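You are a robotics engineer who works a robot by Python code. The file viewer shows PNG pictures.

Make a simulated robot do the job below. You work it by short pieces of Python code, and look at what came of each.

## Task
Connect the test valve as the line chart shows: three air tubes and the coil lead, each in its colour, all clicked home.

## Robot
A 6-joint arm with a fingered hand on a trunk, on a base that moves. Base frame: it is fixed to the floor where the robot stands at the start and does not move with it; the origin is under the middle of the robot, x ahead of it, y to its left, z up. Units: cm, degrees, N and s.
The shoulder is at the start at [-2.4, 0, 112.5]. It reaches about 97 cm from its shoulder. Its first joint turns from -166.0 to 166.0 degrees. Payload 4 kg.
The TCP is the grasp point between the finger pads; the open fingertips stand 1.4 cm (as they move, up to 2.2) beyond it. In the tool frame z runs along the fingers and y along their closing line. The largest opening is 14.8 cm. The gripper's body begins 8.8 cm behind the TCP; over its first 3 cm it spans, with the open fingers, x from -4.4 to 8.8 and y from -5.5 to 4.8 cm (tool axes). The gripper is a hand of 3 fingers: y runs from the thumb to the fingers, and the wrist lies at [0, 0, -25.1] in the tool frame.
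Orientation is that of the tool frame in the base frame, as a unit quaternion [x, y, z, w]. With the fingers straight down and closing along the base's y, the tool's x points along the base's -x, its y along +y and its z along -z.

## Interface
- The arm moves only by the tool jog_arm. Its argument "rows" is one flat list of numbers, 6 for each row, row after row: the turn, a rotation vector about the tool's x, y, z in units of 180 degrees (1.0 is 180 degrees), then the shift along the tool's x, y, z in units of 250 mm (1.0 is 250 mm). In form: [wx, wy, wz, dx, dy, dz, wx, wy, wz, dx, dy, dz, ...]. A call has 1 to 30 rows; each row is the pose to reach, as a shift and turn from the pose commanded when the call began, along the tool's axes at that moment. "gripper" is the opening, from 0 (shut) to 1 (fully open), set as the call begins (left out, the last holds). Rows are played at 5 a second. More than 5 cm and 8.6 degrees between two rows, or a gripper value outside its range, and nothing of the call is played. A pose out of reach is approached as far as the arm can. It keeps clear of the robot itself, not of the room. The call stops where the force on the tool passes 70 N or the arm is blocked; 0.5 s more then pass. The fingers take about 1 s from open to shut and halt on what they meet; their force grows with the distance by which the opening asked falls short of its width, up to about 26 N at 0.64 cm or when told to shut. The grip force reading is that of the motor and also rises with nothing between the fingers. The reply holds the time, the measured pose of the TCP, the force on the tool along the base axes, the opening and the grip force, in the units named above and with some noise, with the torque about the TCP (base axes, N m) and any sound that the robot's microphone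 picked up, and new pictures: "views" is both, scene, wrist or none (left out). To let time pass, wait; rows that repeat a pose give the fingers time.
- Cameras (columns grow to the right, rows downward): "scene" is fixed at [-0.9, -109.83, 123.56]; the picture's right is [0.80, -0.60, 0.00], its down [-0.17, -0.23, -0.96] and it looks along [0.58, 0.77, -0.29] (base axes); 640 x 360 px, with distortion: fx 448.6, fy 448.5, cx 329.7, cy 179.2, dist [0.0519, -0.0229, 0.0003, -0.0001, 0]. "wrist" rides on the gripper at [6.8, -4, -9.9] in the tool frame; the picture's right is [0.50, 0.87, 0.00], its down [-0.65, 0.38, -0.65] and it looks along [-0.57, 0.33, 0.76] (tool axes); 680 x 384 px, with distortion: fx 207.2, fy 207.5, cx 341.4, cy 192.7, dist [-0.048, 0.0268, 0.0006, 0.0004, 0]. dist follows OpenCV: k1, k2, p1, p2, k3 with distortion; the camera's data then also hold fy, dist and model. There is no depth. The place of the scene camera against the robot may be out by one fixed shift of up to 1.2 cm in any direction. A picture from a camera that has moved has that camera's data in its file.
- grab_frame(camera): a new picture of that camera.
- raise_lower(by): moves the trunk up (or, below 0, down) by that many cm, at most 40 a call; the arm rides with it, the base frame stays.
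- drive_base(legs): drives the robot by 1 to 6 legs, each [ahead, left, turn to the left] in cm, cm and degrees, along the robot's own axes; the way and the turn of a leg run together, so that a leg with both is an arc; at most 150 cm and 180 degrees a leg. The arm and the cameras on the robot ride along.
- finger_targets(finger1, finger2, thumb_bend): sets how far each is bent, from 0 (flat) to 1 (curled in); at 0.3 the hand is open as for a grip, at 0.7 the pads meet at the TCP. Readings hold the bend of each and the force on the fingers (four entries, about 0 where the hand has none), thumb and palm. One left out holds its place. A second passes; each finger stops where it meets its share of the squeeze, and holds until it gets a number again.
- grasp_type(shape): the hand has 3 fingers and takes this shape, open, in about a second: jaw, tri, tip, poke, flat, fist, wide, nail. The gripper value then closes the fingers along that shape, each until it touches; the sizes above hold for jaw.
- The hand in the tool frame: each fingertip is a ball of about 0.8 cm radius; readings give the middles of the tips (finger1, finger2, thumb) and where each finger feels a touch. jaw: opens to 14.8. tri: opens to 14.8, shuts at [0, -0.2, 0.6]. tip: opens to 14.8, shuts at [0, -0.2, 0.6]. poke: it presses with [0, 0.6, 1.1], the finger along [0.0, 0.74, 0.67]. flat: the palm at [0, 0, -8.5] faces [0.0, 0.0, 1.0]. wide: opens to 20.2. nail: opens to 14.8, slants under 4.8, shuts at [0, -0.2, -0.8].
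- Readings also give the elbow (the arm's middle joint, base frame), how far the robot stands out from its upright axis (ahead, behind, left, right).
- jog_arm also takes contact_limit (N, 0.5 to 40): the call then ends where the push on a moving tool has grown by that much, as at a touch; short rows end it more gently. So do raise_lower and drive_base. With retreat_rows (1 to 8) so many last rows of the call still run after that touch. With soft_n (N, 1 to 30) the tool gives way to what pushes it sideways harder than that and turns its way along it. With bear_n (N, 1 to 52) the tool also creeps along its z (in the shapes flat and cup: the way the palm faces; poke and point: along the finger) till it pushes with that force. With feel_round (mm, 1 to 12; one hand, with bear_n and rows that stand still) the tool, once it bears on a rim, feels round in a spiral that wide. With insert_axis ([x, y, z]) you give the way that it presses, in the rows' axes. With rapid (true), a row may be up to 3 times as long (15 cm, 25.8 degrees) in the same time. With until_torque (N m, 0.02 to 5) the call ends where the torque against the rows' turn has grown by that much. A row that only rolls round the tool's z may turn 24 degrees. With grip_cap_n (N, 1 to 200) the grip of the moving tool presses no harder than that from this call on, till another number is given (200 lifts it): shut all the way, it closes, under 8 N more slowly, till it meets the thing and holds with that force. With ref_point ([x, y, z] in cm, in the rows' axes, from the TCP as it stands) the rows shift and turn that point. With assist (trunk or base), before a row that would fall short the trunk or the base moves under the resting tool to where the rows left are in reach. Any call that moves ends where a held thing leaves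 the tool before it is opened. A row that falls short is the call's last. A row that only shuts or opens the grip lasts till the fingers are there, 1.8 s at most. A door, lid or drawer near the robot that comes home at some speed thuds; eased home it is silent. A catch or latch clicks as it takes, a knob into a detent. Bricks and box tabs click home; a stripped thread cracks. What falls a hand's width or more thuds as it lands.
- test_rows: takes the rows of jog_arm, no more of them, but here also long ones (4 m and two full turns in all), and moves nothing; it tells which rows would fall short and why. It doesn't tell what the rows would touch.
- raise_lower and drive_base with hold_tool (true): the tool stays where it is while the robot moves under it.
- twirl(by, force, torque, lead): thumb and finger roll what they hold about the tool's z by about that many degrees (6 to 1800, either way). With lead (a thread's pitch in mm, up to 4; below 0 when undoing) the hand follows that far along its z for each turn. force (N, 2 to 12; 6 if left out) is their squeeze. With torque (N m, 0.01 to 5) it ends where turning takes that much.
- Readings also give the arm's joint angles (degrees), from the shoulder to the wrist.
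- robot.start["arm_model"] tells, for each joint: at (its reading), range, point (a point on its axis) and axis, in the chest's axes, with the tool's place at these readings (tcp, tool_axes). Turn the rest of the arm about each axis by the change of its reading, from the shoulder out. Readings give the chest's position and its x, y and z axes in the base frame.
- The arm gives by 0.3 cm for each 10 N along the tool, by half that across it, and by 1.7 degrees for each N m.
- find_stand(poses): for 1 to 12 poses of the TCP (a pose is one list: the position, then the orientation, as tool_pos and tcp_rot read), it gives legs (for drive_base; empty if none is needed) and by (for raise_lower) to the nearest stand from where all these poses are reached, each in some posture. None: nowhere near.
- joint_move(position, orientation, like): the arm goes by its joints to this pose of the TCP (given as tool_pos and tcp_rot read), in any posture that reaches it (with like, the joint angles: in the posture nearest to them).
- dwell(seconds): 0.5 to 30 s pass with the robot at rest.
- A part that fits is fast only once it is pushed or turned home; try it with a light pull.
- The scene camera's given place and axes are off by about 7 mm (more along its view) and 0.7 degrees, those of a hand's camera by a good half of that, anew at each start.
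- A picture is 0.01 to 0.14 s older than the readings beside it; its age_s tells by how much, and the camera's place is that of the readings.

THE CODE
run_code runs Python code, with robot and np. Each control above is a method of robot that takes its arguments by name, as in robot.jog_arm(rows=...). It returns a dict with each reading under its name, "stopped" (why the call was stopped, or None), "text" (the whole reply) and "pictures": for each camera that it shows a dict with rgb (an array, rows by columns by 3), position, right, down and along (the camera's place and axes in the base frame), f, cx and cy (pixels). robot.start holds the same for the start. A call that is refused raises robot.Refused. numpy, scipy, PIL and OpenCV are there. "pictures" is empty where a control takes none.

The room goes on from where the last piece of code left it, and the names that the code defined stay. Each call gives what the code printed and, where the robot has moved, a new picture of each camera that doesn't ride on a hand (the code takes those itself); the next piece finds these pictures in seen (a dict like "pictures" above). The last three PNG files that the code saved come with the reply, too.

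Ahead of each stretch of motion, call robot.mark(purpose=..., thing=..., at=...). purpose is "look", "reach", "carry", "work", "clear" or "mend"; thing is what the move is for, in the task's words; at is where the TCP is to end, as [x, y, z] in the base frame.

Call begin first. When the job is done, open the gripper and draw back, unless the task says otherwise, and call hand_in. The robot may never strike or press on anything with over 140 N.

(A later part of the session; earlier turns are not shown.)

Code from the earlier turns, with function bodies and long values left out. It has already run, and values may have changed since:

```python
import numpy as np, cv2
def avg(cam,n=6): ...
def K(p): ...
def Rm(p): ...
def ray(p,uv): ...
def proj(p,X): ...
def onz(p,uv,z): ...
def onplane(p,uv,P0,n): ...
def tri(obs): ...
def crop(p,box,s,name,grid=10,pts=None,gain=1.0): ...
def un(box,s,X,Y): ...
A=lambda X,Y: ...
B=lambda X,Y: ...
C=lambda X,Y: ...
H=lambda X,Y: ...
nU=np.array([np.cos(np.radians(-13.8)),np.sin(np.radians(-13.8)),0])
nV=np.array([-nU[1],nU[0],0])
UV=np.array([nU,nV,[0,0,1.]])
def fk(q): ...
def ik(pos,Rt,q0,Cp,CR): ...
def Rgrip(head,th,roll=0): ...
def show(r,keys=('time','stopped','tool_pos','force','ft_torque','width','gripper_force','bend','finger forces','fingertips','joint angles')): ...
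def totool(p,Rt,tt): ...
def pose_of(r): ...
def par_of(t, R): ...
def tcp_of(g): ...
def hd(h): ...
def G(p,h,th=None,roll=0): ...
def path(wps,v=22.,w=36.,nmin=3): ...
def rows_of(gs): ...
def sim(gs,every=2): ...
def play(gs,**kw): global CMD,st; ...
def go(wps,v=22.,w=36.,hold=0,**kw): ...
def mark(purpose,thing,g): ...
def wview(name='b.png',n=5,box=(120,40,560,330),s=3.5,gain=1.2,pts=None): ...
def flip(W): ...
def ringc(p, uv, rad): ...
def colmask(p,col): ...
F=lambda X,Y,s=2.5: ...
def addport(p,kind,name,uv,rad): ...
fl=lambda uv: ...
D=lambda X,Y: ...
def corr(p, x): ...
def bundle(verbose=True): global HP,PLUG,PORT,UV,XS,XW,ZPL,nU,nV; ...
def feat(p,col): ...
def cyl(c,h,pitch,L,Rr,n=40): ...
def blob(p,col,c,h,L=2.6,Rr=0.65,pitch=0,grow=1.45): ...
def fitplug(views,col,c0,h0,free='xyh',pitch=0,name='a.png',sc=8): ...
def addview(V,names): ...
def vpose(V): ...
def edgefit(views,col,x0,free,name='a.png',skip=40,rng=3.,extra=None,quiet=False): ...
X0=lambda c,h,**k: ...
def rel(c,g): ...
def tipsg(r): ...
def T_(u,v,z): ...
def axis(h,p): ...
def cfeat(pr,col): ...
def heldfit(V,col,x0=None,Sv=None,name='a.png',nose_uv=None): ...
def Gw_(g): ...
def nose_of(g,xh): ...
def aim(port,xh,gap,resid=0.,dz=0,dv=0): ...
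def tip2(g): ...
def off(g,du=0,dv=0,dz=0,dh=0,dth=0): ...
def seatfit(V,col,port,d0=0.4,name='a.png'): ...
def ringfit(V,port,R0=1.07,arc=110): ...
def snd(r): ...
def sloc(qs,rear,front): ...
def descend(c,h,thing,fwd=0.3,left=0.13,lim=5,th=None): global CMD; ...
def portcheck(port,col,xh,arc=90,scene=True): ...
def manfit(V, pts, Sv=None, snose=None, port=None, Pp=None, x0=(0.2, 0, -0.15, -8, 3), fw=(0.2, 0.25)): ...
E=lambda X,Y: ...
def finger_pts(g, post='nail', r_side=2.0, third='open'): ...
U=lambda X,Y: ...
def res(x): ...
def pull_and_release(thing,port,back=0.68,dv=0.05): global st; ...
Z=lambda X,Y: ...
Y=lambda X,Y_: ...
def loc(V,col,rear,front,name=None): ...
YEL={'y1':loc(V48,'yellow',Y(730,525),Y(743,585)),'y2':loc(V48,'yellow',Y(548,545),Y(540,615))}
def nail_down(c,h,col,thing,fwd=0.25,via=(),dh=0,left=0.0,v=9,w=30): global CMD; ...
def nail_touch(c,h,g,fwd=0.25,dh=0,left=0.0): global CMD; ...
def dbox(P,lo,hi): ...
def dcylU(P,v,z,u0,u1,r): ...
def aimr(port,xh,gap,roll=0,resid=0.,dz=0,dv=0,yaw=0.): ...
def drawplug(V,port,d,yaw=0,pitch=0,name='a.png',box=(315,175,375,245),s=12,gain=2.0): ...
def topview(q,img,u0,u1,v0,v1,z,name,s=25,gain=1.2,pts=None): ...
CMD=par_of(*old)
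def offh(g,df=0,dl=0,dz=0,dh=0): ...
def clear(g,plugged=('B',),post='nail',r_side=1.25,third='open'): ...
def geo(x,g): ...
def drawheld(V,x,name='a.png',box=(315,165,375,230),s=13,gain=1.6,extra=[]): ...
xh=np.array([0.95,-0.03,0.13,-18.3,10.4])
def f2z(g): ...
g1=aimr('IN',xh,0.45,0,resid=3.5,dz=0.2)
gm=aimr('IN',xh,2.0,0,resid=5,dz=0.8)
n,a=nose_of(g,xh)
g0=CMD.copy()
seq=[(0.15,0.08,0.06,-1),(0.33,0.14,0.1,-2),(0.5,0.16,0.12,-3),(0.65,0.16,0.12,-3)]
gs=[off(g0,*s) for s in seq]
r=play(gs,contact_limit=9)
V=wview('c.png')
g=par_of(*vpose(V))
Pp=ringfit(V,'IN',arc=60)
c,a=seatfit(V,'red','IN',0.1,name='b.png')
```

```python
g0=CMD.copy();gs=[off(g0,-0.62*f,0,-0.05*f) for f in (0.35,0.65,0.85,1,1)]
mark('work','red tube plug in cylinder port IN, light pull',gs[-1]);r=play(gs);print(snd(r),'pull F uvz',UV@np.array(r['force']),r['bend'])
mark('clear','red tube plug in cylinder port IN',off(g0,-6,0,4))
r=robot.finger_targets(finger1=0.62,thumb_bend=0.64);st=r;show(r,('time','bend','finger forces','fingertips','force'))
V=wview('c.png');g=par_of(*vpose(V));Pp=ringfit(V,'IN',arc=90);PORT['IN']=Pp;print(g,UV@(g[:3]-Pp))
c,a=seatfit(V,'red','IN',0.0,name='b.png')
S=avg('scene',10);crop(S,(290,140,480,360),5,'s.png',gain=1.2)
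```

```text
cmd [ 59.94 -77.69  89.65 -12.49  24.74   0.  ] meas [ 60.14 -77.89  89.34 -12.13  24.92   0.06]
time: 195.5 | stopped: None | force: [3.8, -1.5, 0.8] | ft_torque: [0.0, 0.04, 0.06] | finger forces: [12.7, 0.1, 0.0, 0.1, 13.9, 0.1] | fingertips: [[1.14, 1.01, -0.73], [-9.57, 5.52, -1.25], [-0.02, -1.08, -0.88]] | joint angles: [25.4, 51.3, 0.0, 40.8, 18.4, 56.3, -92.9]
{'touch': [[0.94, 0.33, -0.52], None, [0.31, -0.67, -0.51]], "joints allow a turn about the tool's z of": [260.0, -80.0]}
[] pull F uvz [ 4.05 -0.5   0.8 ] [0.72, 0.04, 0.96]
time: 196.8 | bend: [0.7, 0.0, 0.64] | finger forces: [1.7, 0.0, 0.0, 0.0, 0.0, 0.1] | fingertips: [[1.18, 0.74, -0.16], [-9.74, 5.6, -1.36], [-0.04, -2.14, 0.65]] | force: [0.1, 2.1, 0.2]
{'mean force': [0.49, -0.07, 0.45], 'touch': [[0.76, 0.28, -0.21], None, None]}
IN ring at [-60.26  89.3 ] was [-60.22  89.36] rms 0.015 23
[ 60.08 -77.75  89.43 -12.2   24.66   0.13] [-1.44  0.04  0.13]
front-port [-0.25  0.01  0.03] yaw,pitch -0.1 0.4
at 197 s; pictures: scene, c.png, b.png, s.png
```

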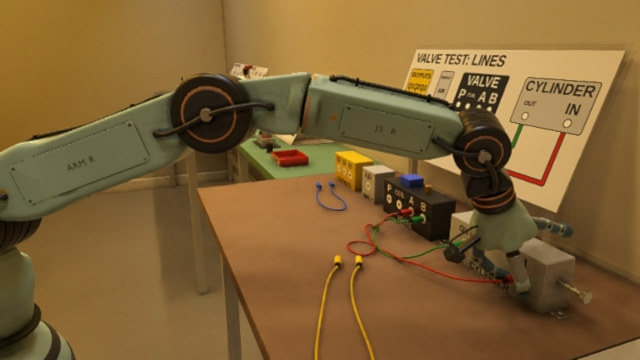

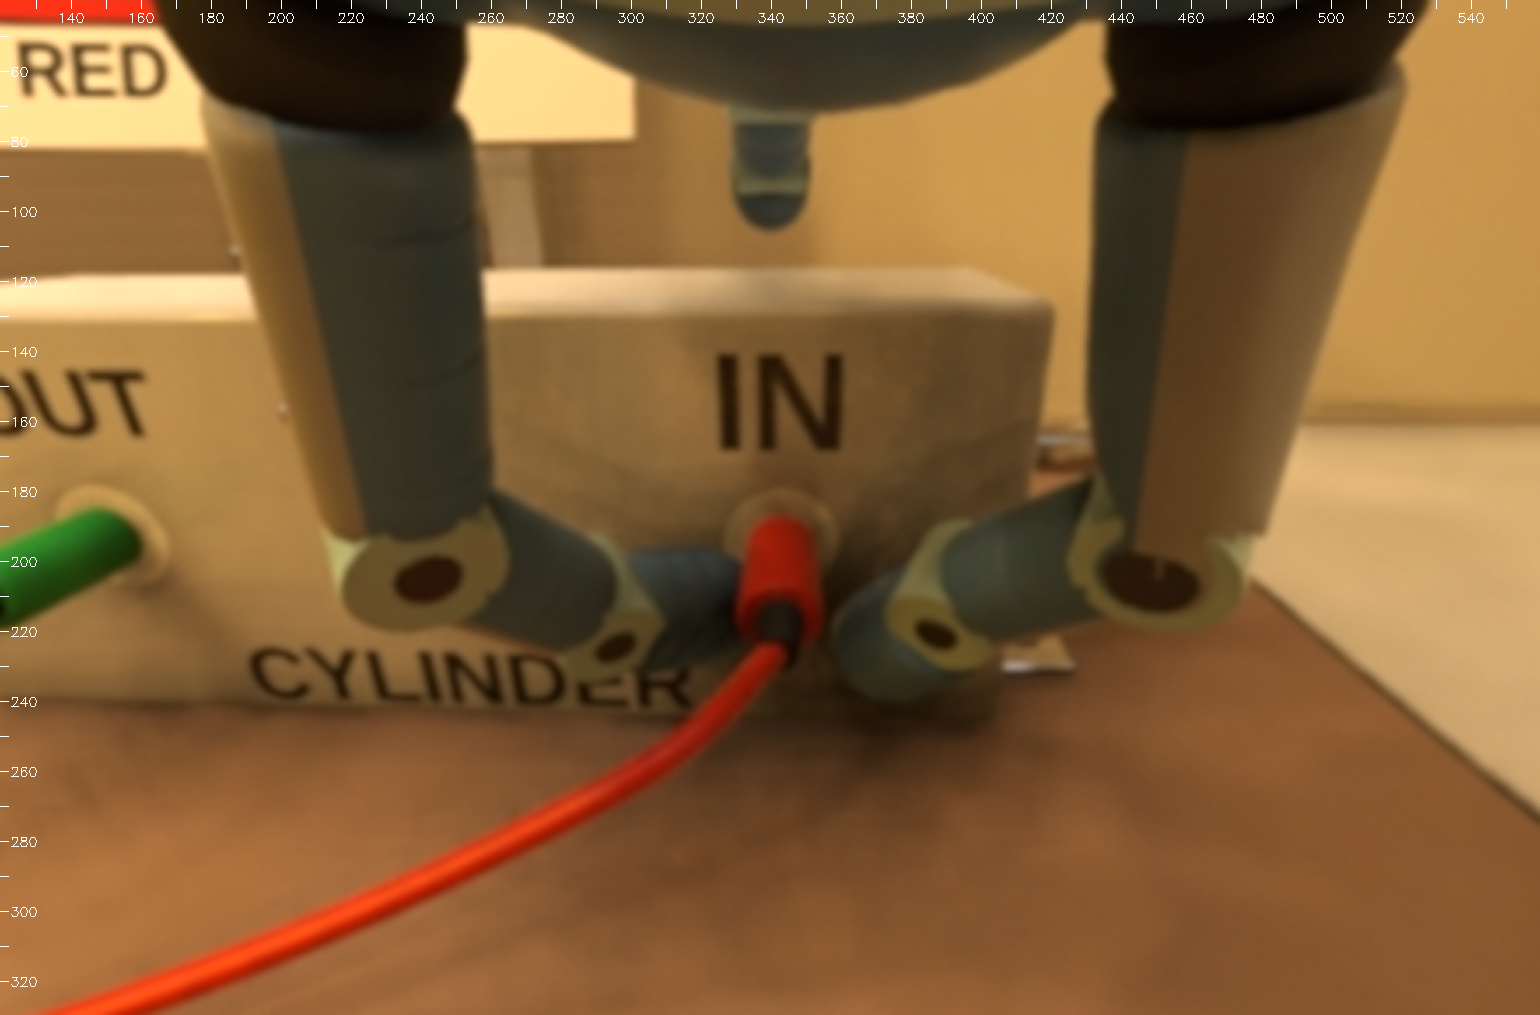

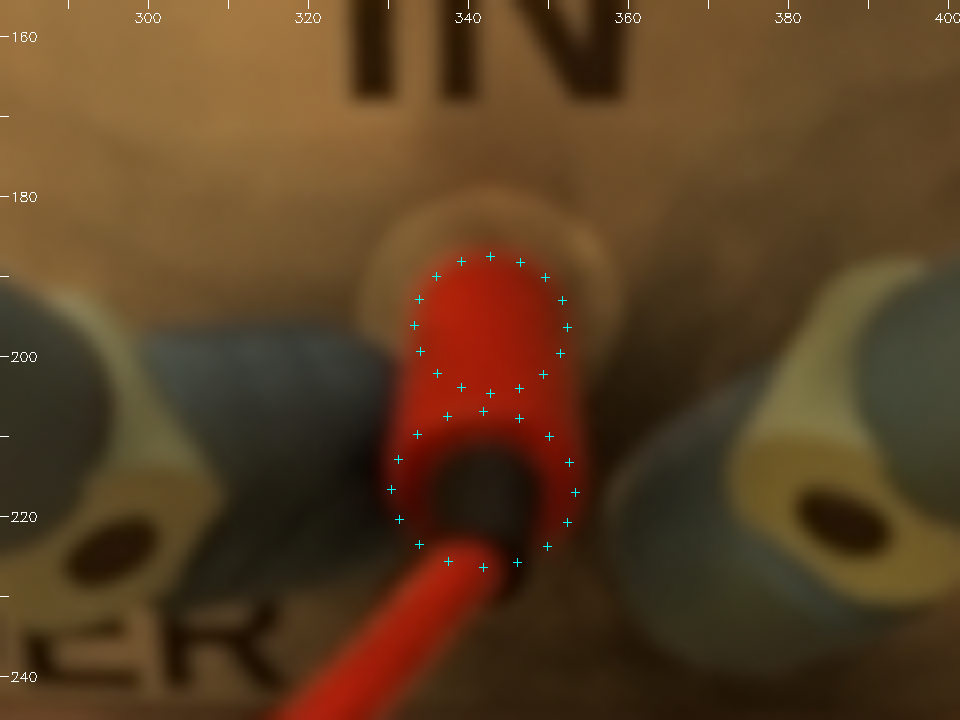

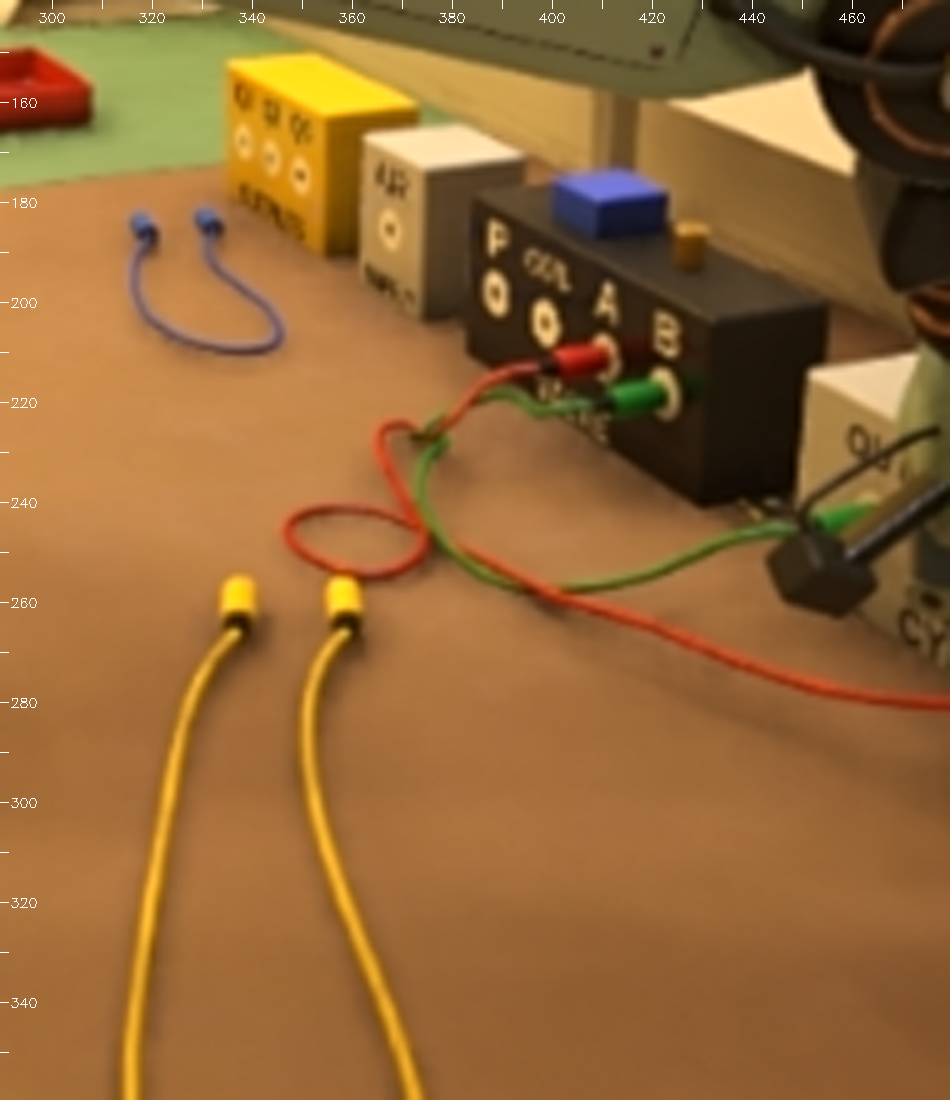

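```python
am=robot.start['arm_model'];print(am if len(str(am))<1500 else str(am)[:1500])
qs=corr(S,XS)
topview(qs,S['rgb'],40,82,-72,16,85.35,'b.png',s=16)
cp0=np.array(st['chest position']);cr0=np.array(st['chest axes']).T;print(cp0,UV@cp0,st['robot x, y, heading'])
def tryk(g,q0,du=0,dv=0,dz=0):
    t,R=tcp_of(g);q=np.array(q0,float)
    for i in range(4): q,e=ik(t,R,q,cp0+du*nU+dv*nV+[0,0,dz],cr0)
    return q.round(0),round(e,2)
y1,y2=YEL['y1'][0],YEL['y2'][0]
for name,c_,hs in [('y1',y1,(35,50)),('y2',y2,(40,50,60))]:
    for h_ in hs:
        for du,dv in [(0,0),(0,-7),(-6,-7)]:
            print(name,h_,(du,dv),*tryk(G(c_,h_),[10,20,0,110,50,60,-150],du,dv))
```

```text
{'at': [72.25, 7.39, 0.0, 105.43, 8.02, 65.07, -165.5], 'range': [[-164.0, 164.0], [-84.0, 118.0], [0.0, 0.0], [2.0, 147.0], [-164.0, 164.0], [-115.0, 115.0], [-172.0, 172.0]], 'point': [[3.0, 0.0, -16.75], [3.0, 0.0, 0.0], [3.44, -1.38, 11.14], [5.62, -8.18, 36.64], [9.18, -19.29, 35.86], [15.78, -39.92, 26.75], [16.71, -39.92, 19.81]], 'axis': [[0.0, 0.0, -1.0], [0.9524, 0.3049, 0.0], [0.0, 0.0, 0.0], [0.9524, 0.3049, 0.0], [0.2811, -0.8779, -0.3877], [0.9596, 0.2504, 0.1286], [0.1329, 0.0, -0.9911]], 'slides': [False, False, False, False, False, False, False], 'tcp': [19.11, -39.92, 1.9], 'tool_axes': [[-0.9911, -0.0001, -0.1329], [-0.0001, 1.0, 0.0], [0.1329, 0.0, -0.9911]]}
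[ -6.8  -32.52 101.21] [  1.57 -33.19 101.21] [-0.03, -34.2, -13.6]
y1 35 (0, 0) [  19.   20.    0.  110.   56.   41. -172.] 0.0
y1 35 (0, -7) [  11.   18.    0.  113.   59.   35. -167.] 0.0
y1 35 (-6, -7) [   9.   25.    0.  101.   52.   37. -158.] 0.0
y1 50 (0, 0) [  20.   24.    0.  103.   49.   51. -178.] 0.0
y1 50 (0, -7) [  12.   21.    0.  107.   51.   45. -174.] 0.0
y1 50 (-6, -7) [  11.   28.    0.   94.   47.   48. -167.] 0.0
y2 40 (0, 0) [  20.   26.    0.   99.   51.   47. -170.] 0.0
y2 40 (0, -7) [  12.   23.    0.  103.   52.   41. -166.] 0.0
y2 40 (-6, -7) [  11.   30.    0.   89.   47.   45. -157.] 0.0
y2 50 (0, 0) [  21.   28.    0.   94.   46.   54. -175.] 0.0
y2 50 (0, -7) [  13.   26.    0.   99.   48.   48. -171.] 0.0
y2 50 (-6, -7) [  12.   33.    0.   84.   44.   52. -163.] 0.0
y2 60 (0, 0) [  21.   31.    0.   89.   42.   60. -179.] 0.0
y2 60 (0, -7) [  14.   28.    0.   94.   44.   55. -176.] 0.0
y2 60 (-6, -7) [  12.   36.    0.   78.   41.   60. -168.] 0.0
at 197 s; pictures: b.png
```

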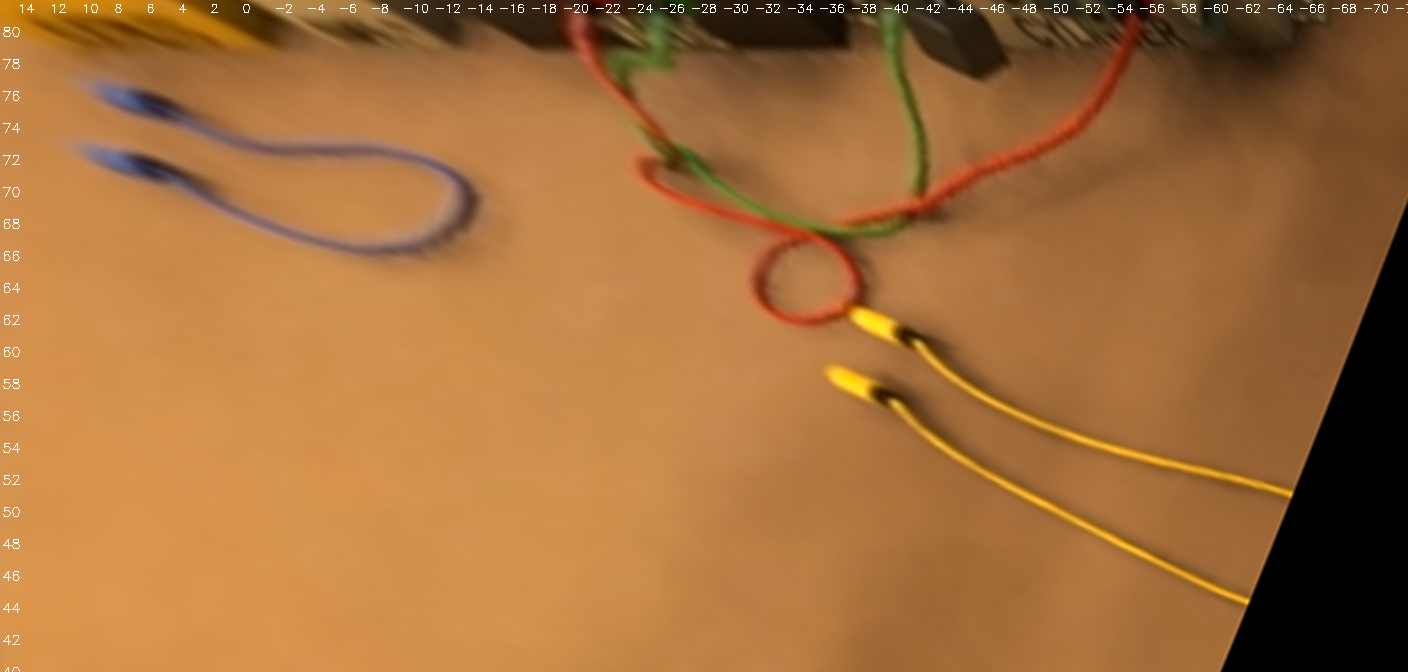

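```python
xh0=np.array([0.6,0.05,-0.05,-10,6])
for du,dv,dz in [(0,0,-8),(-5,0,0),(-8,0,0),(-10,0,0),(-8,-5,0),(-5,0,-8),(-8,0,-5),(0,0,8)]:
    print((du,dv,dz),'y2@60',*tryk(G(y2,60),[10,20,0,110,50,60,-150],du,dv,dz),'y1@45',tryk(G(y1,45),[10,20,0,110,50,60,-150],du,dv,dz)[0][[5,6]],'COIL',*tryk(aimr('COIL',xh0,-1.35,-20),[-5,40,0,60,-20,40,-50],du,dv,dz))
print()
b1=np.array([70.87,-11.49,85.71])
for du,dv,dz in [(0,0,0),(0,10,0),(0,20,0),(-8,20,0),(-8,10,0),(-4,15,0)]:
    print((du,dv,dz),'b1',*tryk(G(b1,53),[-20,50,0,50,30,70,-130],du,dv,dz),'Q2',*tryk(aimr('Q2',xh0,-1.35,0),[-25,50,0,40,-20,60,-50],du,dv,dz),'y1@40',tryk(G(y1,40),[10,20,0,110,50,60,-150],du,dv,dz)[0][[5,6]])
for roll in (0,-10,-15,-20,-25,-30):
  for xh_ in (xh0,np.array([0.9,0,0.1,-17,10]),np.array([0.2,0.1,-0.15,-6,8])):
    print(roll,[clear(aimr('COIL',xh_,gap,roll),('A',)) for gap in (1.0,-1.35)])
```

```text
(0, 0, -8) y2@60 [  21.   25.    0.   85.   39.   68. -173.] 0.0 y1@45 [  55. -166.] COIL [-14.  37.   0.  55. -28.  58. -46.] 0.0
(-5, 0, 0) y2@60 [  19.   38.    0.   76.   40.   64. -173.] 0.0 y1@45 [  50. -169.] COIL [-12.  53.   0.  38. -27.  59. -49.] 0.0
(-8, 0, 0) y2@60 [  18.   42.    0.   67.   39.   67. -169.] 0.0 y1@45 [  52. -165.] COIL [-12.  66.   0.  12. -24.  69. -55.] 0.44
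(-10, 0, 0) y2@60 [  18.   46.    0.   60.   38.   70. -167.] 0.0 y1@45 [  53. -163.] COIL [-11.  66.   0.  12. -24.  66. -56.] 1.24
(-8, -5, 0) y2@60 [  14.   40.    0.   71.   40.   63. -167.] 0.0 y1@45 [  48. -162.] COIL [-16.  66.   0.  12. -26.  68. -52.] 0.91
(-5, 0, -8) y2@60 [  20.   32.    0.   72.   38.   72. -167.] 0.0 y1@45 [  57. -161.] COIL [-13.  54.   0.  22. -24.  72. -55.] 0.0
(-8, 0, -5) y2@60 [  19.   39.    0.   64.   38.   72. -166.] 0.0 y1@45 [  56. -161.] COIL [-12.  62.   0.  12. -24.  71. -57.] 0.8
(0, 0, 8) y2@60 [  20.   39.    0.   90.   46.   54. -186.] 0.0 y1@45 [  42. -187.] COIL [-13.  46.   0.  64. -36.  42. -34.] 0.0

(0, 0, 0) b1 [ -24.   51.    0.   49.   23.   48. -116.] 0.0 Q2 [-31.  66.   0.  12. -16.  66. -37.] 0.66 y1@40 [  44. -174.]
(0, 10, 0) b1 [ -16.   44.    0.   64.   31.   45. -130.] 0.0 Q2 [-24.  50.   0.  44. -13.  51. -41.] 0.0 y1@40 [  53. -178.]
(0, 20, 0) b1 [  -7.   40.    0.   71.   36.   48. -142.] 0.0 Q2 [-15.  41.   0.  60.  -8.  43. -50.] 0.0 y1@40 [  62. -179.]
(-8, 20, 0) b1 [  -6.   58.    0.   34.   30.   64. -131.] 0.0 Q2 [-14.  65.   0.  12.  -5.  64. -55.] 0.62 y1@40 [  67. -168.]
(-8, 10, 0) b1 [ -14.   69.    0.   12.   24.   69. -118.] 0.23 Q2 [-21.  66.   0.  12. -10.  60. -47.] 1.89 y1@40 [  57. -167.]
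(-4, 15, 0) b1 [ -11.   49.    0.   53.   31.   53. -132.] 0.0 Q2 [-19.  56.   0.  30.  -8.  58. -49.] 0.0 y1@40 [  59. -173.]
0 [{'th-At': 0.33, 'f2-coil': -0.56}, {'th-box': 0.72, 'th-A': 0.08, 'th-At': 0.34, 'f2-coil': 0.07}]
0 [{'th-At': 0.27, 'f2-box': 0.08, 'f2-coil': -0.82}, {'th-box': 0.88, 'th-A': -0.12, 'th-At': 0.34, 'f2-coil': -0.5}]
0 [{'th-At': 0.52, 'f2-box': 0.87, 'f2-coil': -0.65}, {'f1-box': 0.61, 'th-box': 0.38, 'th-A': 0.16, 'th-At': 0.55, 'f2-coil': 0.13}]
-10 [{'f2-box': 0.6, 'f2-coil': -0.66}, {'th-box': 0.74, 'th-A': 0.57, 'f2-coil': -0.19}]
-10 [{'f2-box': -0.45, 'f2-coil': -0.28}, {'th-A': 0.48, 'f2-box': 0.52, 'f2-coil': -0.28}]
-10 [{'f2-box': 0.67, 'f2-coil': -0.84}, {'f1-box': 0.58, 'th-box': 0.41, 'th-A': 0.7, 'f2-coil': -0.04}]
-15 [{'f2-box': 0.39, 'f2-coil': -0.3}, {'th-box': 0.76, 'th-A': 0.82, 'f2-coil': -0.13}]
-15 [{'f2-box': -0.67, 'f2-coil': 0.0}, {'th-A': 0.75, 'f2-box': 0.3, 'f2-coil': 0.0}]
-15 [{'f2-box': 0.54, 'f2-coil': -0.92}, {'f1-box': 0.56, 'th-box': 0.43, 'f2-coil': -0.17}]
-20 [{'f2-box': 0.16, 'f2-coil': 0.09}, {'th-box': 0.77, 'f2-coil': 0.16}]
-20 [{'f2-box': -0.8, 'f2-coil': 0.32}, {'f2-box': 0.08, 'f2-coil': 0.32}]
-20 [{'f2-box': 0.39, 'f2-coil': -0.54}, {'f1-box': 0.54, 'th-box': 0.44, 'f2-coil': -0.11}]
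-25 [{'f2-box': -0.06, 'f2-coil': 0.42}, {'th-box': 0.79, 'f2-box': 0.68, 'f2-coil': 0.53}]
-25 [{'f2-box': -0.8, 'f2-coil': 0.61}, {'f2-box': -0.13, 'f2-coil': 0.67}]
-25 [{'f2-box': 0.22, 'f2-coil': -0.17}, {'f1-box': 0.53, 'th-box': 0.46, 'f2-coil': 0.18}]
-30 [{'f2-box': -0.3, 'f2-coil': 0.72}, {'th-box': 0.81, 'f2-box': 0.41}]
-30 [{'f2-box': -0.85, 'f2-coil': 0.7}, {'f2-box': -0.36}]
-30 [{'f2-box': 0.02, 'f2-coil': 0.17}, {'f1-box': 0.51, 'th-box': 0.47, 'f2-box': 0.7, 'f2-coil': 0.58}]
at 197 s; pictures: none, as the robot has not moved
```

```python
r=robot.finger_targets(finger1=0.6);st=r;show(r,('time','bend','finger forces','fingertips','force'))
c,h=YEL['y2'];hy=59.
hov=G(c-0.9*hd(hy),hy);hov[2]=103.0
wps=[off(CMD,-0.6,0,2.6),np.r_[T_(73,-57.5,96.5),0,28,0],np.r_[T_(66,-48,101),30,31,0],hov]
gs=path(wps,v=17,w=40);print(len(gs));sim(gs,2)
k=5
print([clear(g_,(),'std',2.6) for g_ in gs[:k]],(UV@gs[k-1][:3]),gs[k-1][3])
r=play(gs[:k])
mark('reach','yellow lead plug',hov);r=play(gs[k:],gripper=2.3/14.8);show(r,('width','bend','shape'))
S=avg('scene',10);crop(S,(440,215,560,300),10,'s.png',gain=1.3)
```

```text
time: 197.8 | bend: [0.6, 0.0, 0.64] | finger forces: [0.0, 0.0, 0.1, 0.0, 0.0, 0.2] | fingertips: [[2.36, 1.43, 0.47], [-9.74, 5.6, -1.36], [0.02, -2.04, 0.6]] | force: [0.1, 0.0, 0.1]
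{'mean force': [0.14, 0.51, 0.02]}
14
0 [ 59.9 -77.7  89.9 -12.5  24.7   0. ] [ 25.  50.   0.  41.  18.  56. -92.] 0.0
2 [ 58.7 -77.1  93.5 -11.2  25.1   0. ] [ 26.  46.   0.  45.  19.  58. -94.] 0.0
4 [ 55.7 -72.9  97.2   3.3  28.5   0. ] [  28.   34.    0.   62.   30.   56. -116.] 0.0
6 [ 53.4 -67.2  99.7  18.3  30.2   0. ] [  28.   27.    0.   71.   36.   60. -134.] 0.0
8 [ 51.4 -61.8 101.4  33.8  31.2   0. ] [  26.   23.    0.   76.   38.   66. -147.] 0.0
10 [ 49.7 -57.2 102.6  49.2  31.8   0. ] [  25.   21.    0.   78.   38.   74. -159.] 0.0
12 [ 48.8 -54.8 103.   58.5  32.    0. ] [  23.   20.    0.   78.   37.   78. -165.] 0.0
13 [ 48.7 -54.7 103.   59.   32.    0. ] [  23.   20.    0.   78.   37.   78. -165.] 0.0
[{'f1-box': 0.85, 'th-box': 0.69}, {}, {}, {}, {}] [ 72.14 -56.6   97.2 ] 3.276204076787816
cmd [ 55.66 -72.87  97.2    3.28  28.49   0.  ] meas [ 55.75 -73.06  96.96   3.16  28.62  -0.44]
time: 199.2 | stopped: None | force: [-0.6, 0.2, 0.4] | ft_torque: [-0.01, -0.03, -0.03] | finger forces: [0.1, 0.0, 0.0, 0.0, 0.0, 0.1] | fingertips: [[2.29, 1.42, 0.58], [-9.74, 5.6, -1.36], [0.02, -2.04, 0.6]] | joint angles: [27.9, 34.5, 0.0, 62.1, 29.9, 55.1, -116.7]
{"joints allow a turn about the tool's z of": [290.0, -50.0]}
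cmd [ 48.71 -54.65 103.    59.    32.     0.  ] meas [ 48.83 -54.61 102.83  59.07  31.84  -0.24]
time: 201.5 | stopped: None | force: [-0.7, 0.1, 0.7] | ft_torque: [-0.03, 0.0, 0.0] | finger forces: [0.0, 0.0, 0.0, 0.1, 0.0, 0.1] | fingertips: [[1.57, 0.83, -0.91], [-1.71, 1.04, -0.91], [0.02, -2.89, -0.67]] | joint angles: [23.0, 20.0, 0.0, 78.0, 37.0, 77.8, -165.5]
{"joints allow a turn about the tool's z of": [330.0, 0.0]}
width: 3.02 | bend: [0.71, 0.7, 0.52] | shape: nail
{"joints allow a turn about the tool's z of": [330.0, 0.0]}
at 202 s; pictures: scene, s.png
```

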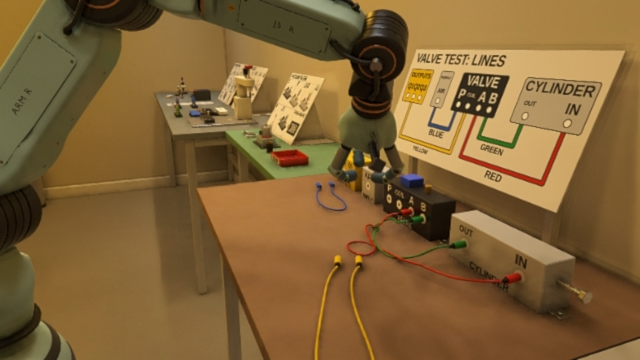

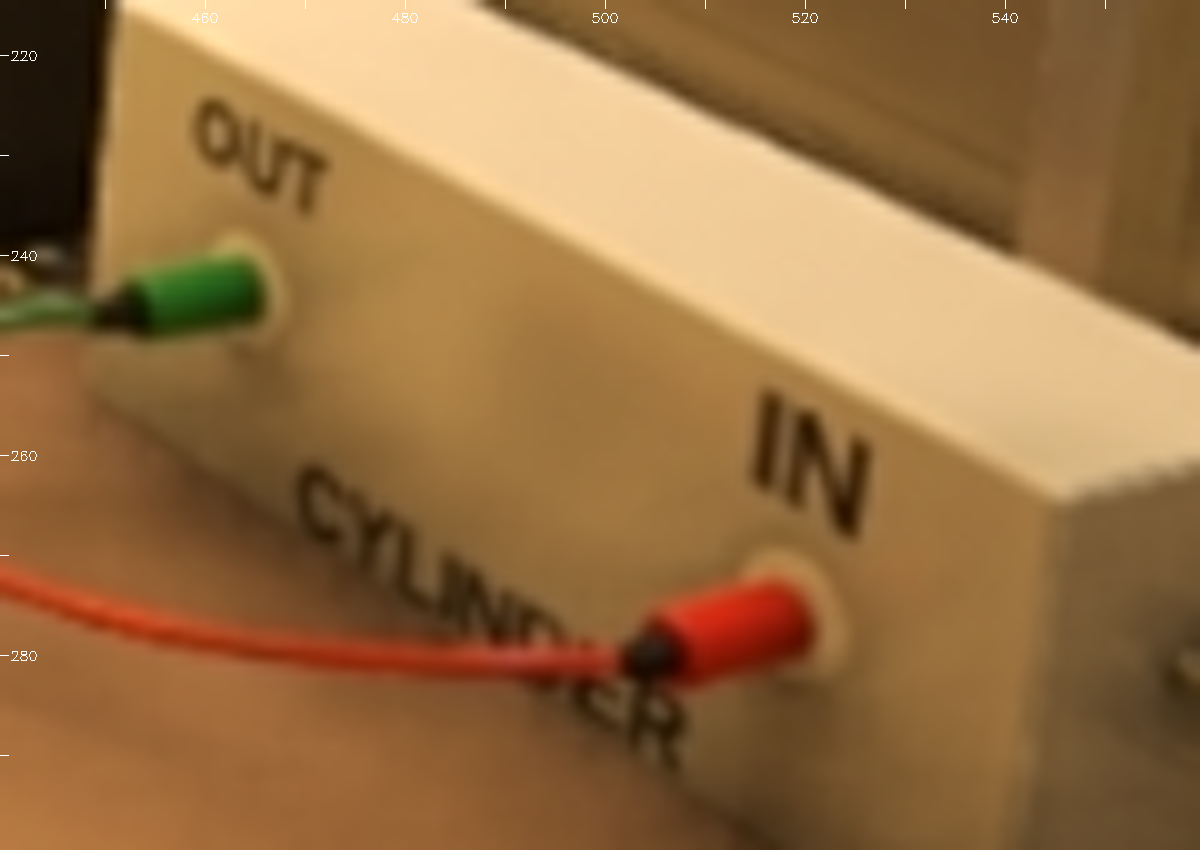

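```python
tg=CMD.copy();tg[2]=90.0;mark('reach','yellow lead plug',tg)
r=robot.raise_lower(by=-13);st=r;show(r,('time','stopped','tool_pos','width','bend','fingertips','joint angles','chest position','chest axes','trunk travel left (down, up)'))
V=wview('c.png',box=(160,100,520,384),s=4);CMD=par_of(*pose_of(r));print(CMD,par_of(*vpose(V)))
```

```text
time: 203.7 | stopped: None | tool_pos: [49.17, -53.82, 89.43] | width: 2.23 | bend: [0.69, 0.7, 0.57] | fingertips: [[1.67, 1.03, -0.79], [-1.55, 0.93, -0.77], [0.09, -1.91, -0.83]] | joint angles: [24.9, 14.2, 0.0, 82.5, 38.4, 78.4, -167.6] | chest position: [-4.62, -33.09, 87.84] | chest axes: [[0.9429, -0.2289, -0.242], [0.2359, 0.9718, 0.0], [0.2351, -0.0571, 0.9703]] | trunk travel left (down, up): [-2.7, 29.0]
[ 48.65 -54.69  89.74  59.08  31.77   0.18] [ 48.9  -54.52  89.82  58.9   31.81   0.07]
at 204 s; pictures: scene, c.png
```

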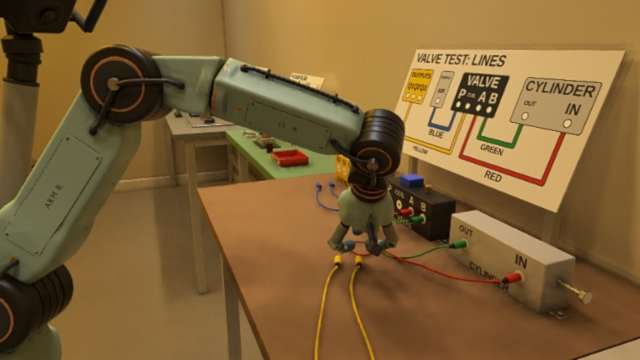

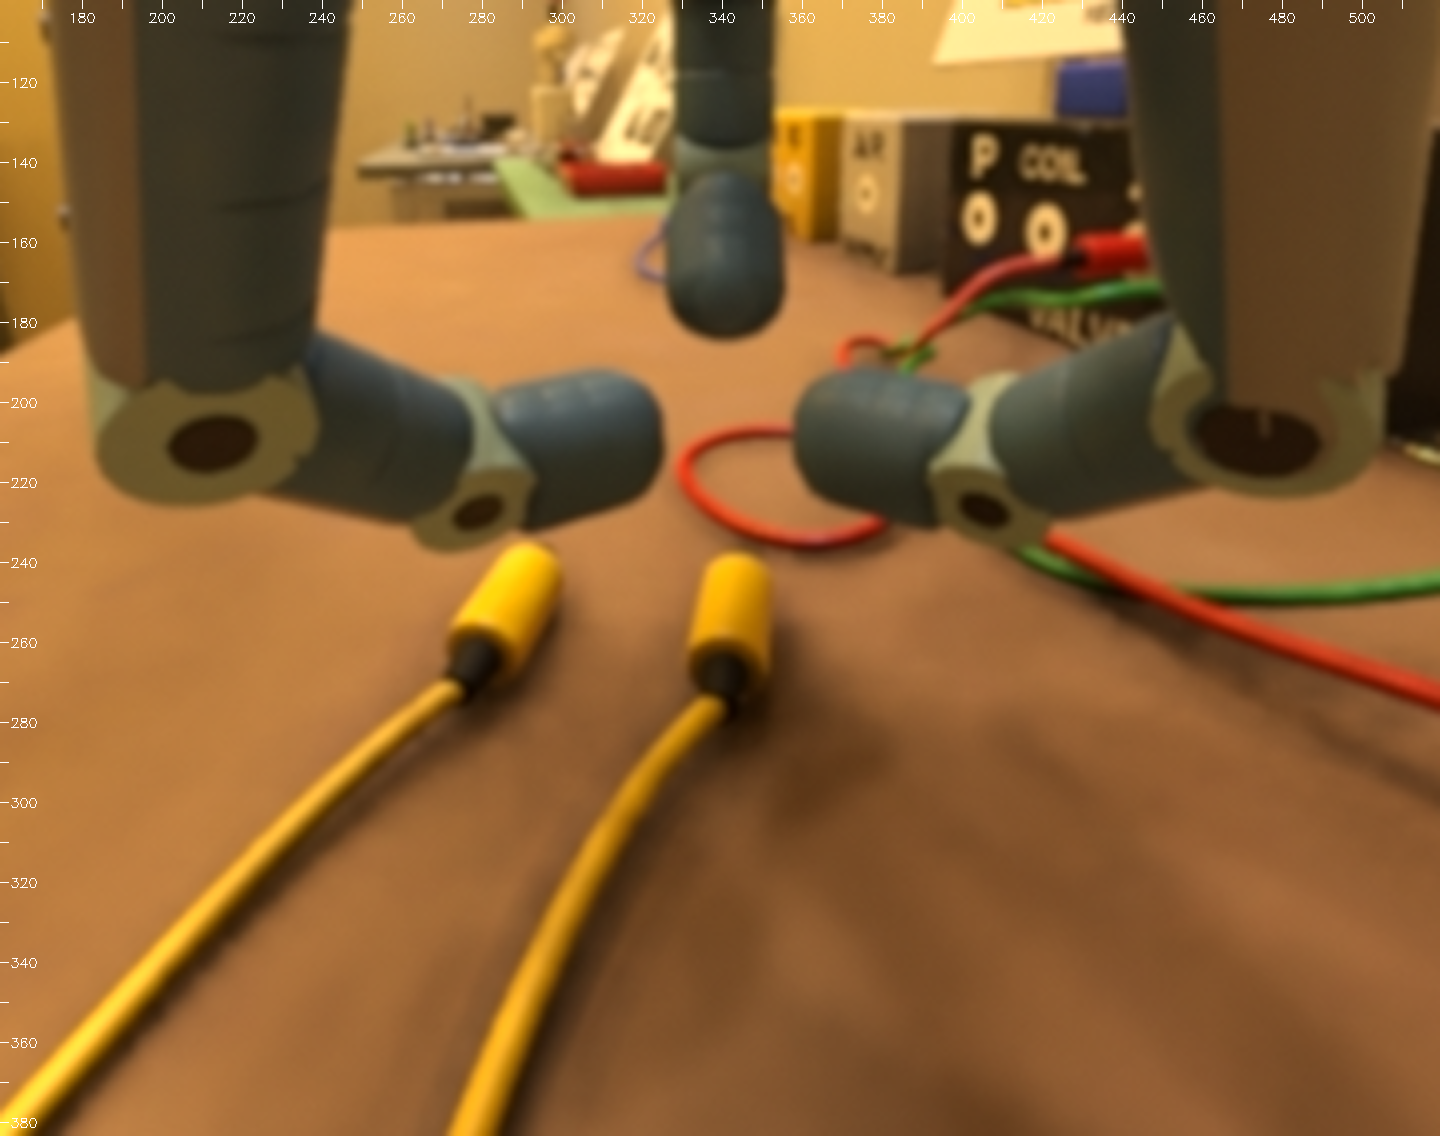

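```python
c2,h2=loc(V,'yellow',(341.7,265),(344,244),name='a.png');c1,h1=loc(V,'yellow',(281,262),(291,242),name='b.png')
print(c1,h1,c2,h2,rel(c1,np.r_[c2,h2]));q=corr(V,XW)
cab=np.array([onz(q,uv,z) for uv,z in [((274,270),85.7),((262,279),85.55),((245,295),85.35),((220,322),85.3)]])
def dplug(P,c,h):
    a=hd(h);d=P-c;s=d@a;rr=np.linalg.norm(d-np.outer(s,a),axis=1);return np.hypot(np.maximum(rr-0.6,0),np.maximum(np.abs(s)-1.2,0))
def nb_clear(g,c,h,r_side,cab=None,k='f1'):
    Q=finger_pts(g,'nail',r_side)[k]@UV;P=np.vstack([np.linspace(Q[i],Q[i+1],15) for i in range(3)]);rad=np.repeat([1.0,0.92,0.82],15)
    o=[(dplug(P,c,h)-rad).min()]
    if cab is not None:
        C=np.vstack([np.linspace(a_,b_,10) for a_,b_ in zip(np.vstack([c-1.2*hd(h),cab[:-1]]),cab)]);o.append((np.linalg.norm(P[:,None]-C[None],axis=2).min(1)-rad-0.22).min())
    return np.round(o,2)
for hy in (55,59,62,65):
    for fw in (0.45,0.65):
        g_=G(c2-fw*hd(hy),hy);g_[2]=86.1;print(hy,fw,nb_clear(g_,c1,h1,1.95,cab),nb_clear(g_,c1,h1,1.7,cab),end=' ');sim([g_])
```

```text
yellow {'p': 0.0, 'L': 2.4, 'R': 0.6, 'x': 49.41, 'y': -53.79, 'z': 85.71, 'h': 52.11} rms 0.39 43
yellow {'p': 0.0, 'L': 2.4, 'R': 0.6, 'x': 46.26, 'y': -51.4, 'z': 85.71, 'h': 51.84} rms 0.45 46
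[ 46.26 -51.4   85.71] 51.84278889614044 [ 49.41 -53.79  85.71] 52.11466848411635 [-0.05  3.95  0.  ]
55 0.45 [-0.08 -0.33] [-0.04 -0.15] 0 [ 49.2 -54.2  86.1  55.   32.    0. ] [  24.   14.    0.   88.   40.   71. -168.] 0.0
55 0.65 [ 0.08 -0.24] [ 0.14 -0.1 ] 0 [ 49.  -54.3  86.1  55.   32.    0. ] [  24.   15.    0.   88.   40.   71. -168.] 0.0
59 0.45 [ 0.15 -0.11] [0.21 0.03] 0 [ 49.2 -54.2  86.1  59.   32.    0. ] [  24.   16.    0.   86.   39.   74. -170.] 0.0
59 0.65 [0.31 0.01] [0.37 0.12] 0 [ 49.1 -54.3  86.1  59.   32.    0. ] [  24.   16.    0.   86.   39.   74. -170.] 0.0
62 0.45 [0.32 0.07] [0.38 0.19] 0 [ 49.2 -54.2  86.1  62.   32.    0. ] [  24.   17.    0.   84.   39.   75. -172.] 0.0
62 0.65 [0.48 0.21] [0.53 0.31] 0 [ 49.1 -54.4  86.1  62.   32.    0. ] [  24.   17.    0.   84.   39.   76. -172.] 0.0
65 0.45 [0.48 0.27] [0.54 0.36] 0 [ 49.2 -54.2  86.1  65.   32.    0. ] [  24.   18.    0.   83.   38.   77. -174.] 0.0
65 0.65 [0.64 0.42] [0.7  0.49] 0 [ 49.1 -54.4  86.1  65.   32.    0. ] [  24.   18.    0.   83.   38.   78. -174.] 0.0
at 204 s; pictures: a.png, b.png
```

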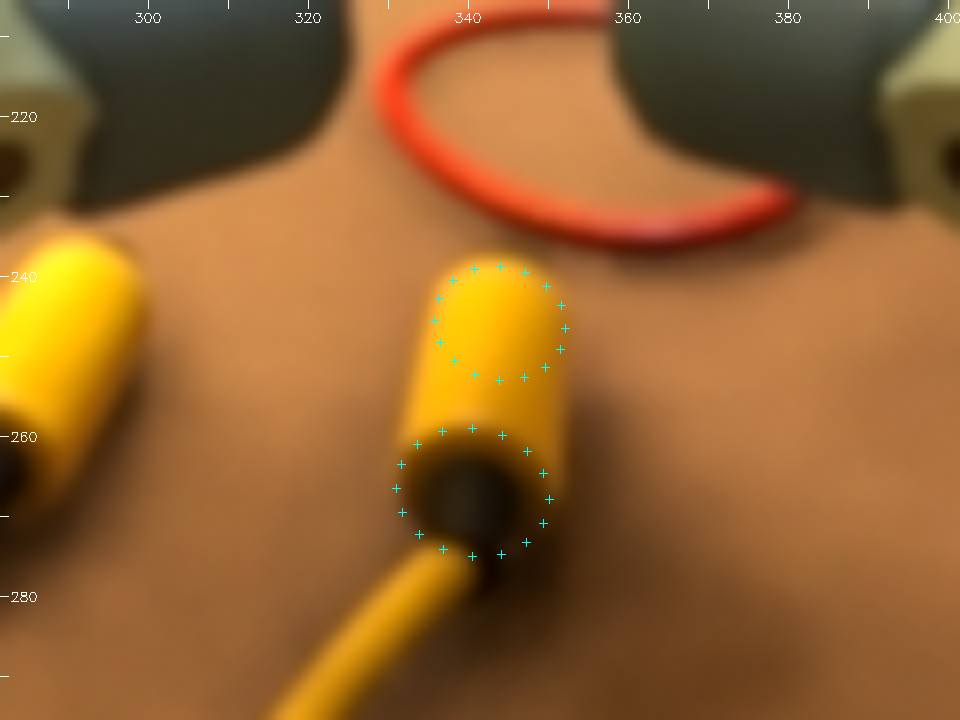

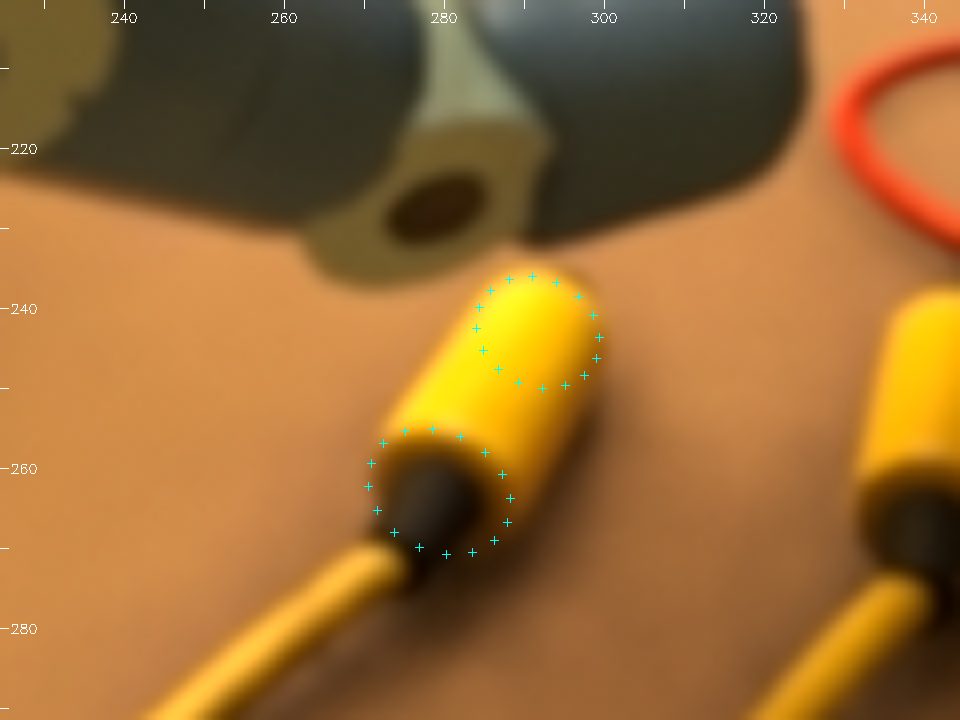

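```python
c,h=c2,h2;g=par_of(*vpose(V));gm_=par_of(*pose_of(st));CMD=(g+gm_)/2
tgt=G(c-0.55*hd(60)-0.12*hd(150),60);tgt[2]=85.7;mark('reach','yellow lead plug',tgt)
up=tgt.copy();up[2]=87.7
r=go([up],v=4)
V=wview(name='a.png',box=(220,150,460,300),s=5,gain=1.3)
c,h,x=edgefit([V],'yellow',X0(c,h),'xyh',name=None);g=par_of(*vpose(V));print('plug rel',rel(c,g),h-g[3])
```

```text
cmd [ 49.24 -54.33  87.7   60.    32.     0.  ] meas [ 49.44 -54.38  87.68  59.95  32.45  -0.41]
time: 205.1 | stopped: None | force: [-0.4, -0.2, -0.4] | ft_torque: [0.02, 0.0, -0.02] | finger forces: [0.0, 0.1, 0.1, 0.0, 0.1, 0.0] | fingertips: [[1.67, 1.03, -0.79], [-1.55, 0.93, -0.77], [0.09, -1.91, -0.83]] | joint angles: [24.2, 15.6, 0.0, 83.9, 39.1, 76.0, -170.2]
{"joints allow a turn about the tool's z of": [340.0, 0.0]}
yellow {'p': 0.0, 'L': 2.4, 'R': 0.6, 'x': 49.35, 'y': -53.84, 'z': 85.71, 'h': 52.05} rms 0.2 41
plug rel [ 0.44  0.28 -1.98] -7.992199527589904
at 205 s; pictures: scene, a.png
```

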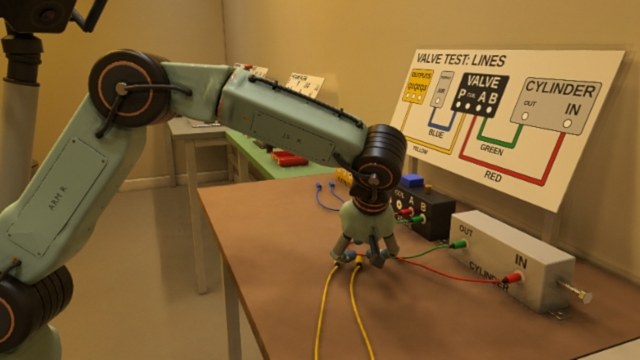

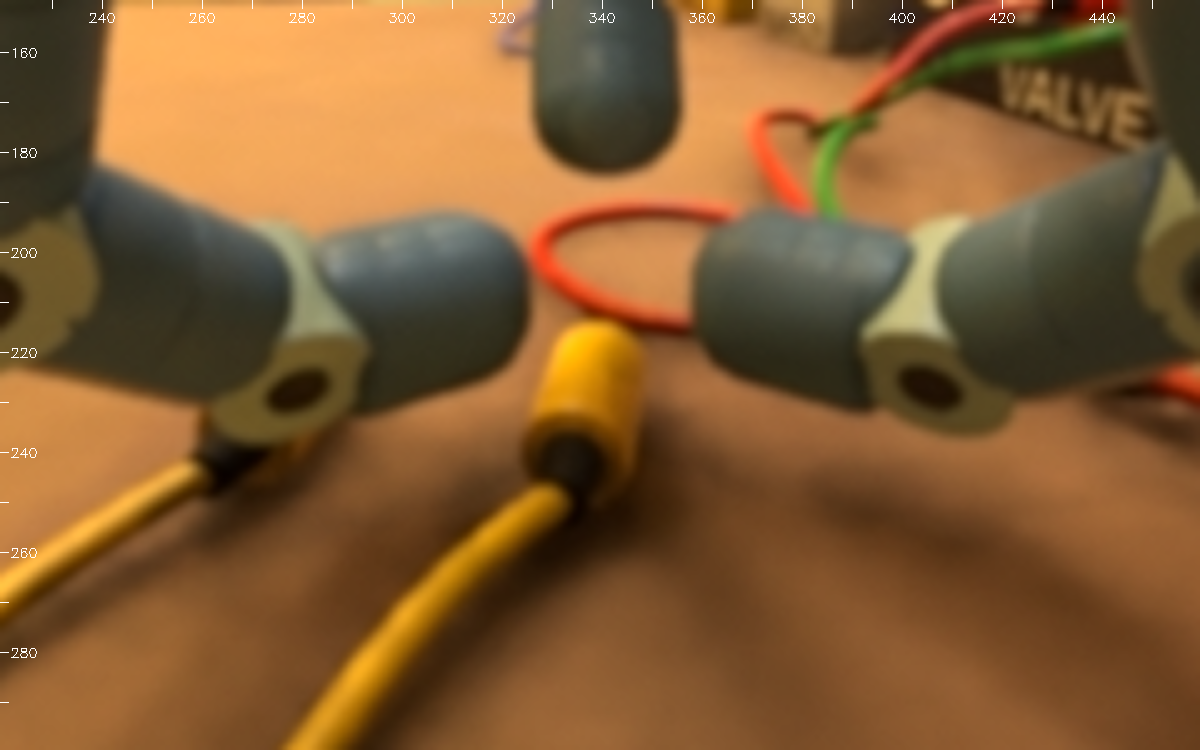

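```python
V,g=nail_touch(c,h,g,fwd=0.55,dh=7.7,left=0.08)
print(st['finger forces'],CMD)
c_,h_,x=edgefit([V],'yellow',X0(c,h),'xyh',name=None);print(rel(c_,g))
```

```text
cmd [ 49.08 -54.32  85.7   59.75  32.     0.  ] meas [ 49.18 -54.28  86.14  59.93  32.35   0.02]
time: 207.2 | stopped: stopped in row 8: the force on the tool changed by as much as was asked; the commanded pose now lies on the row's line, as far along as the tool got | force: [0.4, -0.2, 1.3] | ft_torque: [-0.07, -0.02, -0.01] | finger forces: [0.1, 0.1, 0.0, 0.1, 1.6, 0.0] | fingertips: [[1.67, 1.03, -0.79], [-1.55, 0.93, -0.77], [0.09, -1.91, -0.83]] | joint angles: [24.1, 16.2, 0.0, 85.8, 39.4, 74.4, -171.4]
{'touch': [None, None, [0.46, -4.27, -0.69]], "joints allow a turn about the tool's z of": [340.0, 0.0], 'stopped in row 8': "the force on the tool changed by as much as was asked; the commanded pose now lies on the row's line, as far along as the tool got"}
[None, None, [0.46, -4.27, -0.69]] [[-0.19  1.73 -0.13]
 [-0.3  -1.61 -0.15]]
[ 49.09 -54.32  86.08  60.04  32.26  -0.01] plug rel [ 0.55  0.01 -0.37]
[0.1, 0.1, 0.0, 0.1, 1.6, 0.0] [ 49.18 -54.28  86.14  59.93  32.35   0.02]
yellow {'p': 0.0, 'L': 2.4, 'R': 0.6, 'x': 49.43, 'y': -53.76, 'z': 85.71, 'h': 51.33} rms 0.49 42
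[ 0.66 -0.02 -0.37]
at 207 s; pictures: scene, b.png
```

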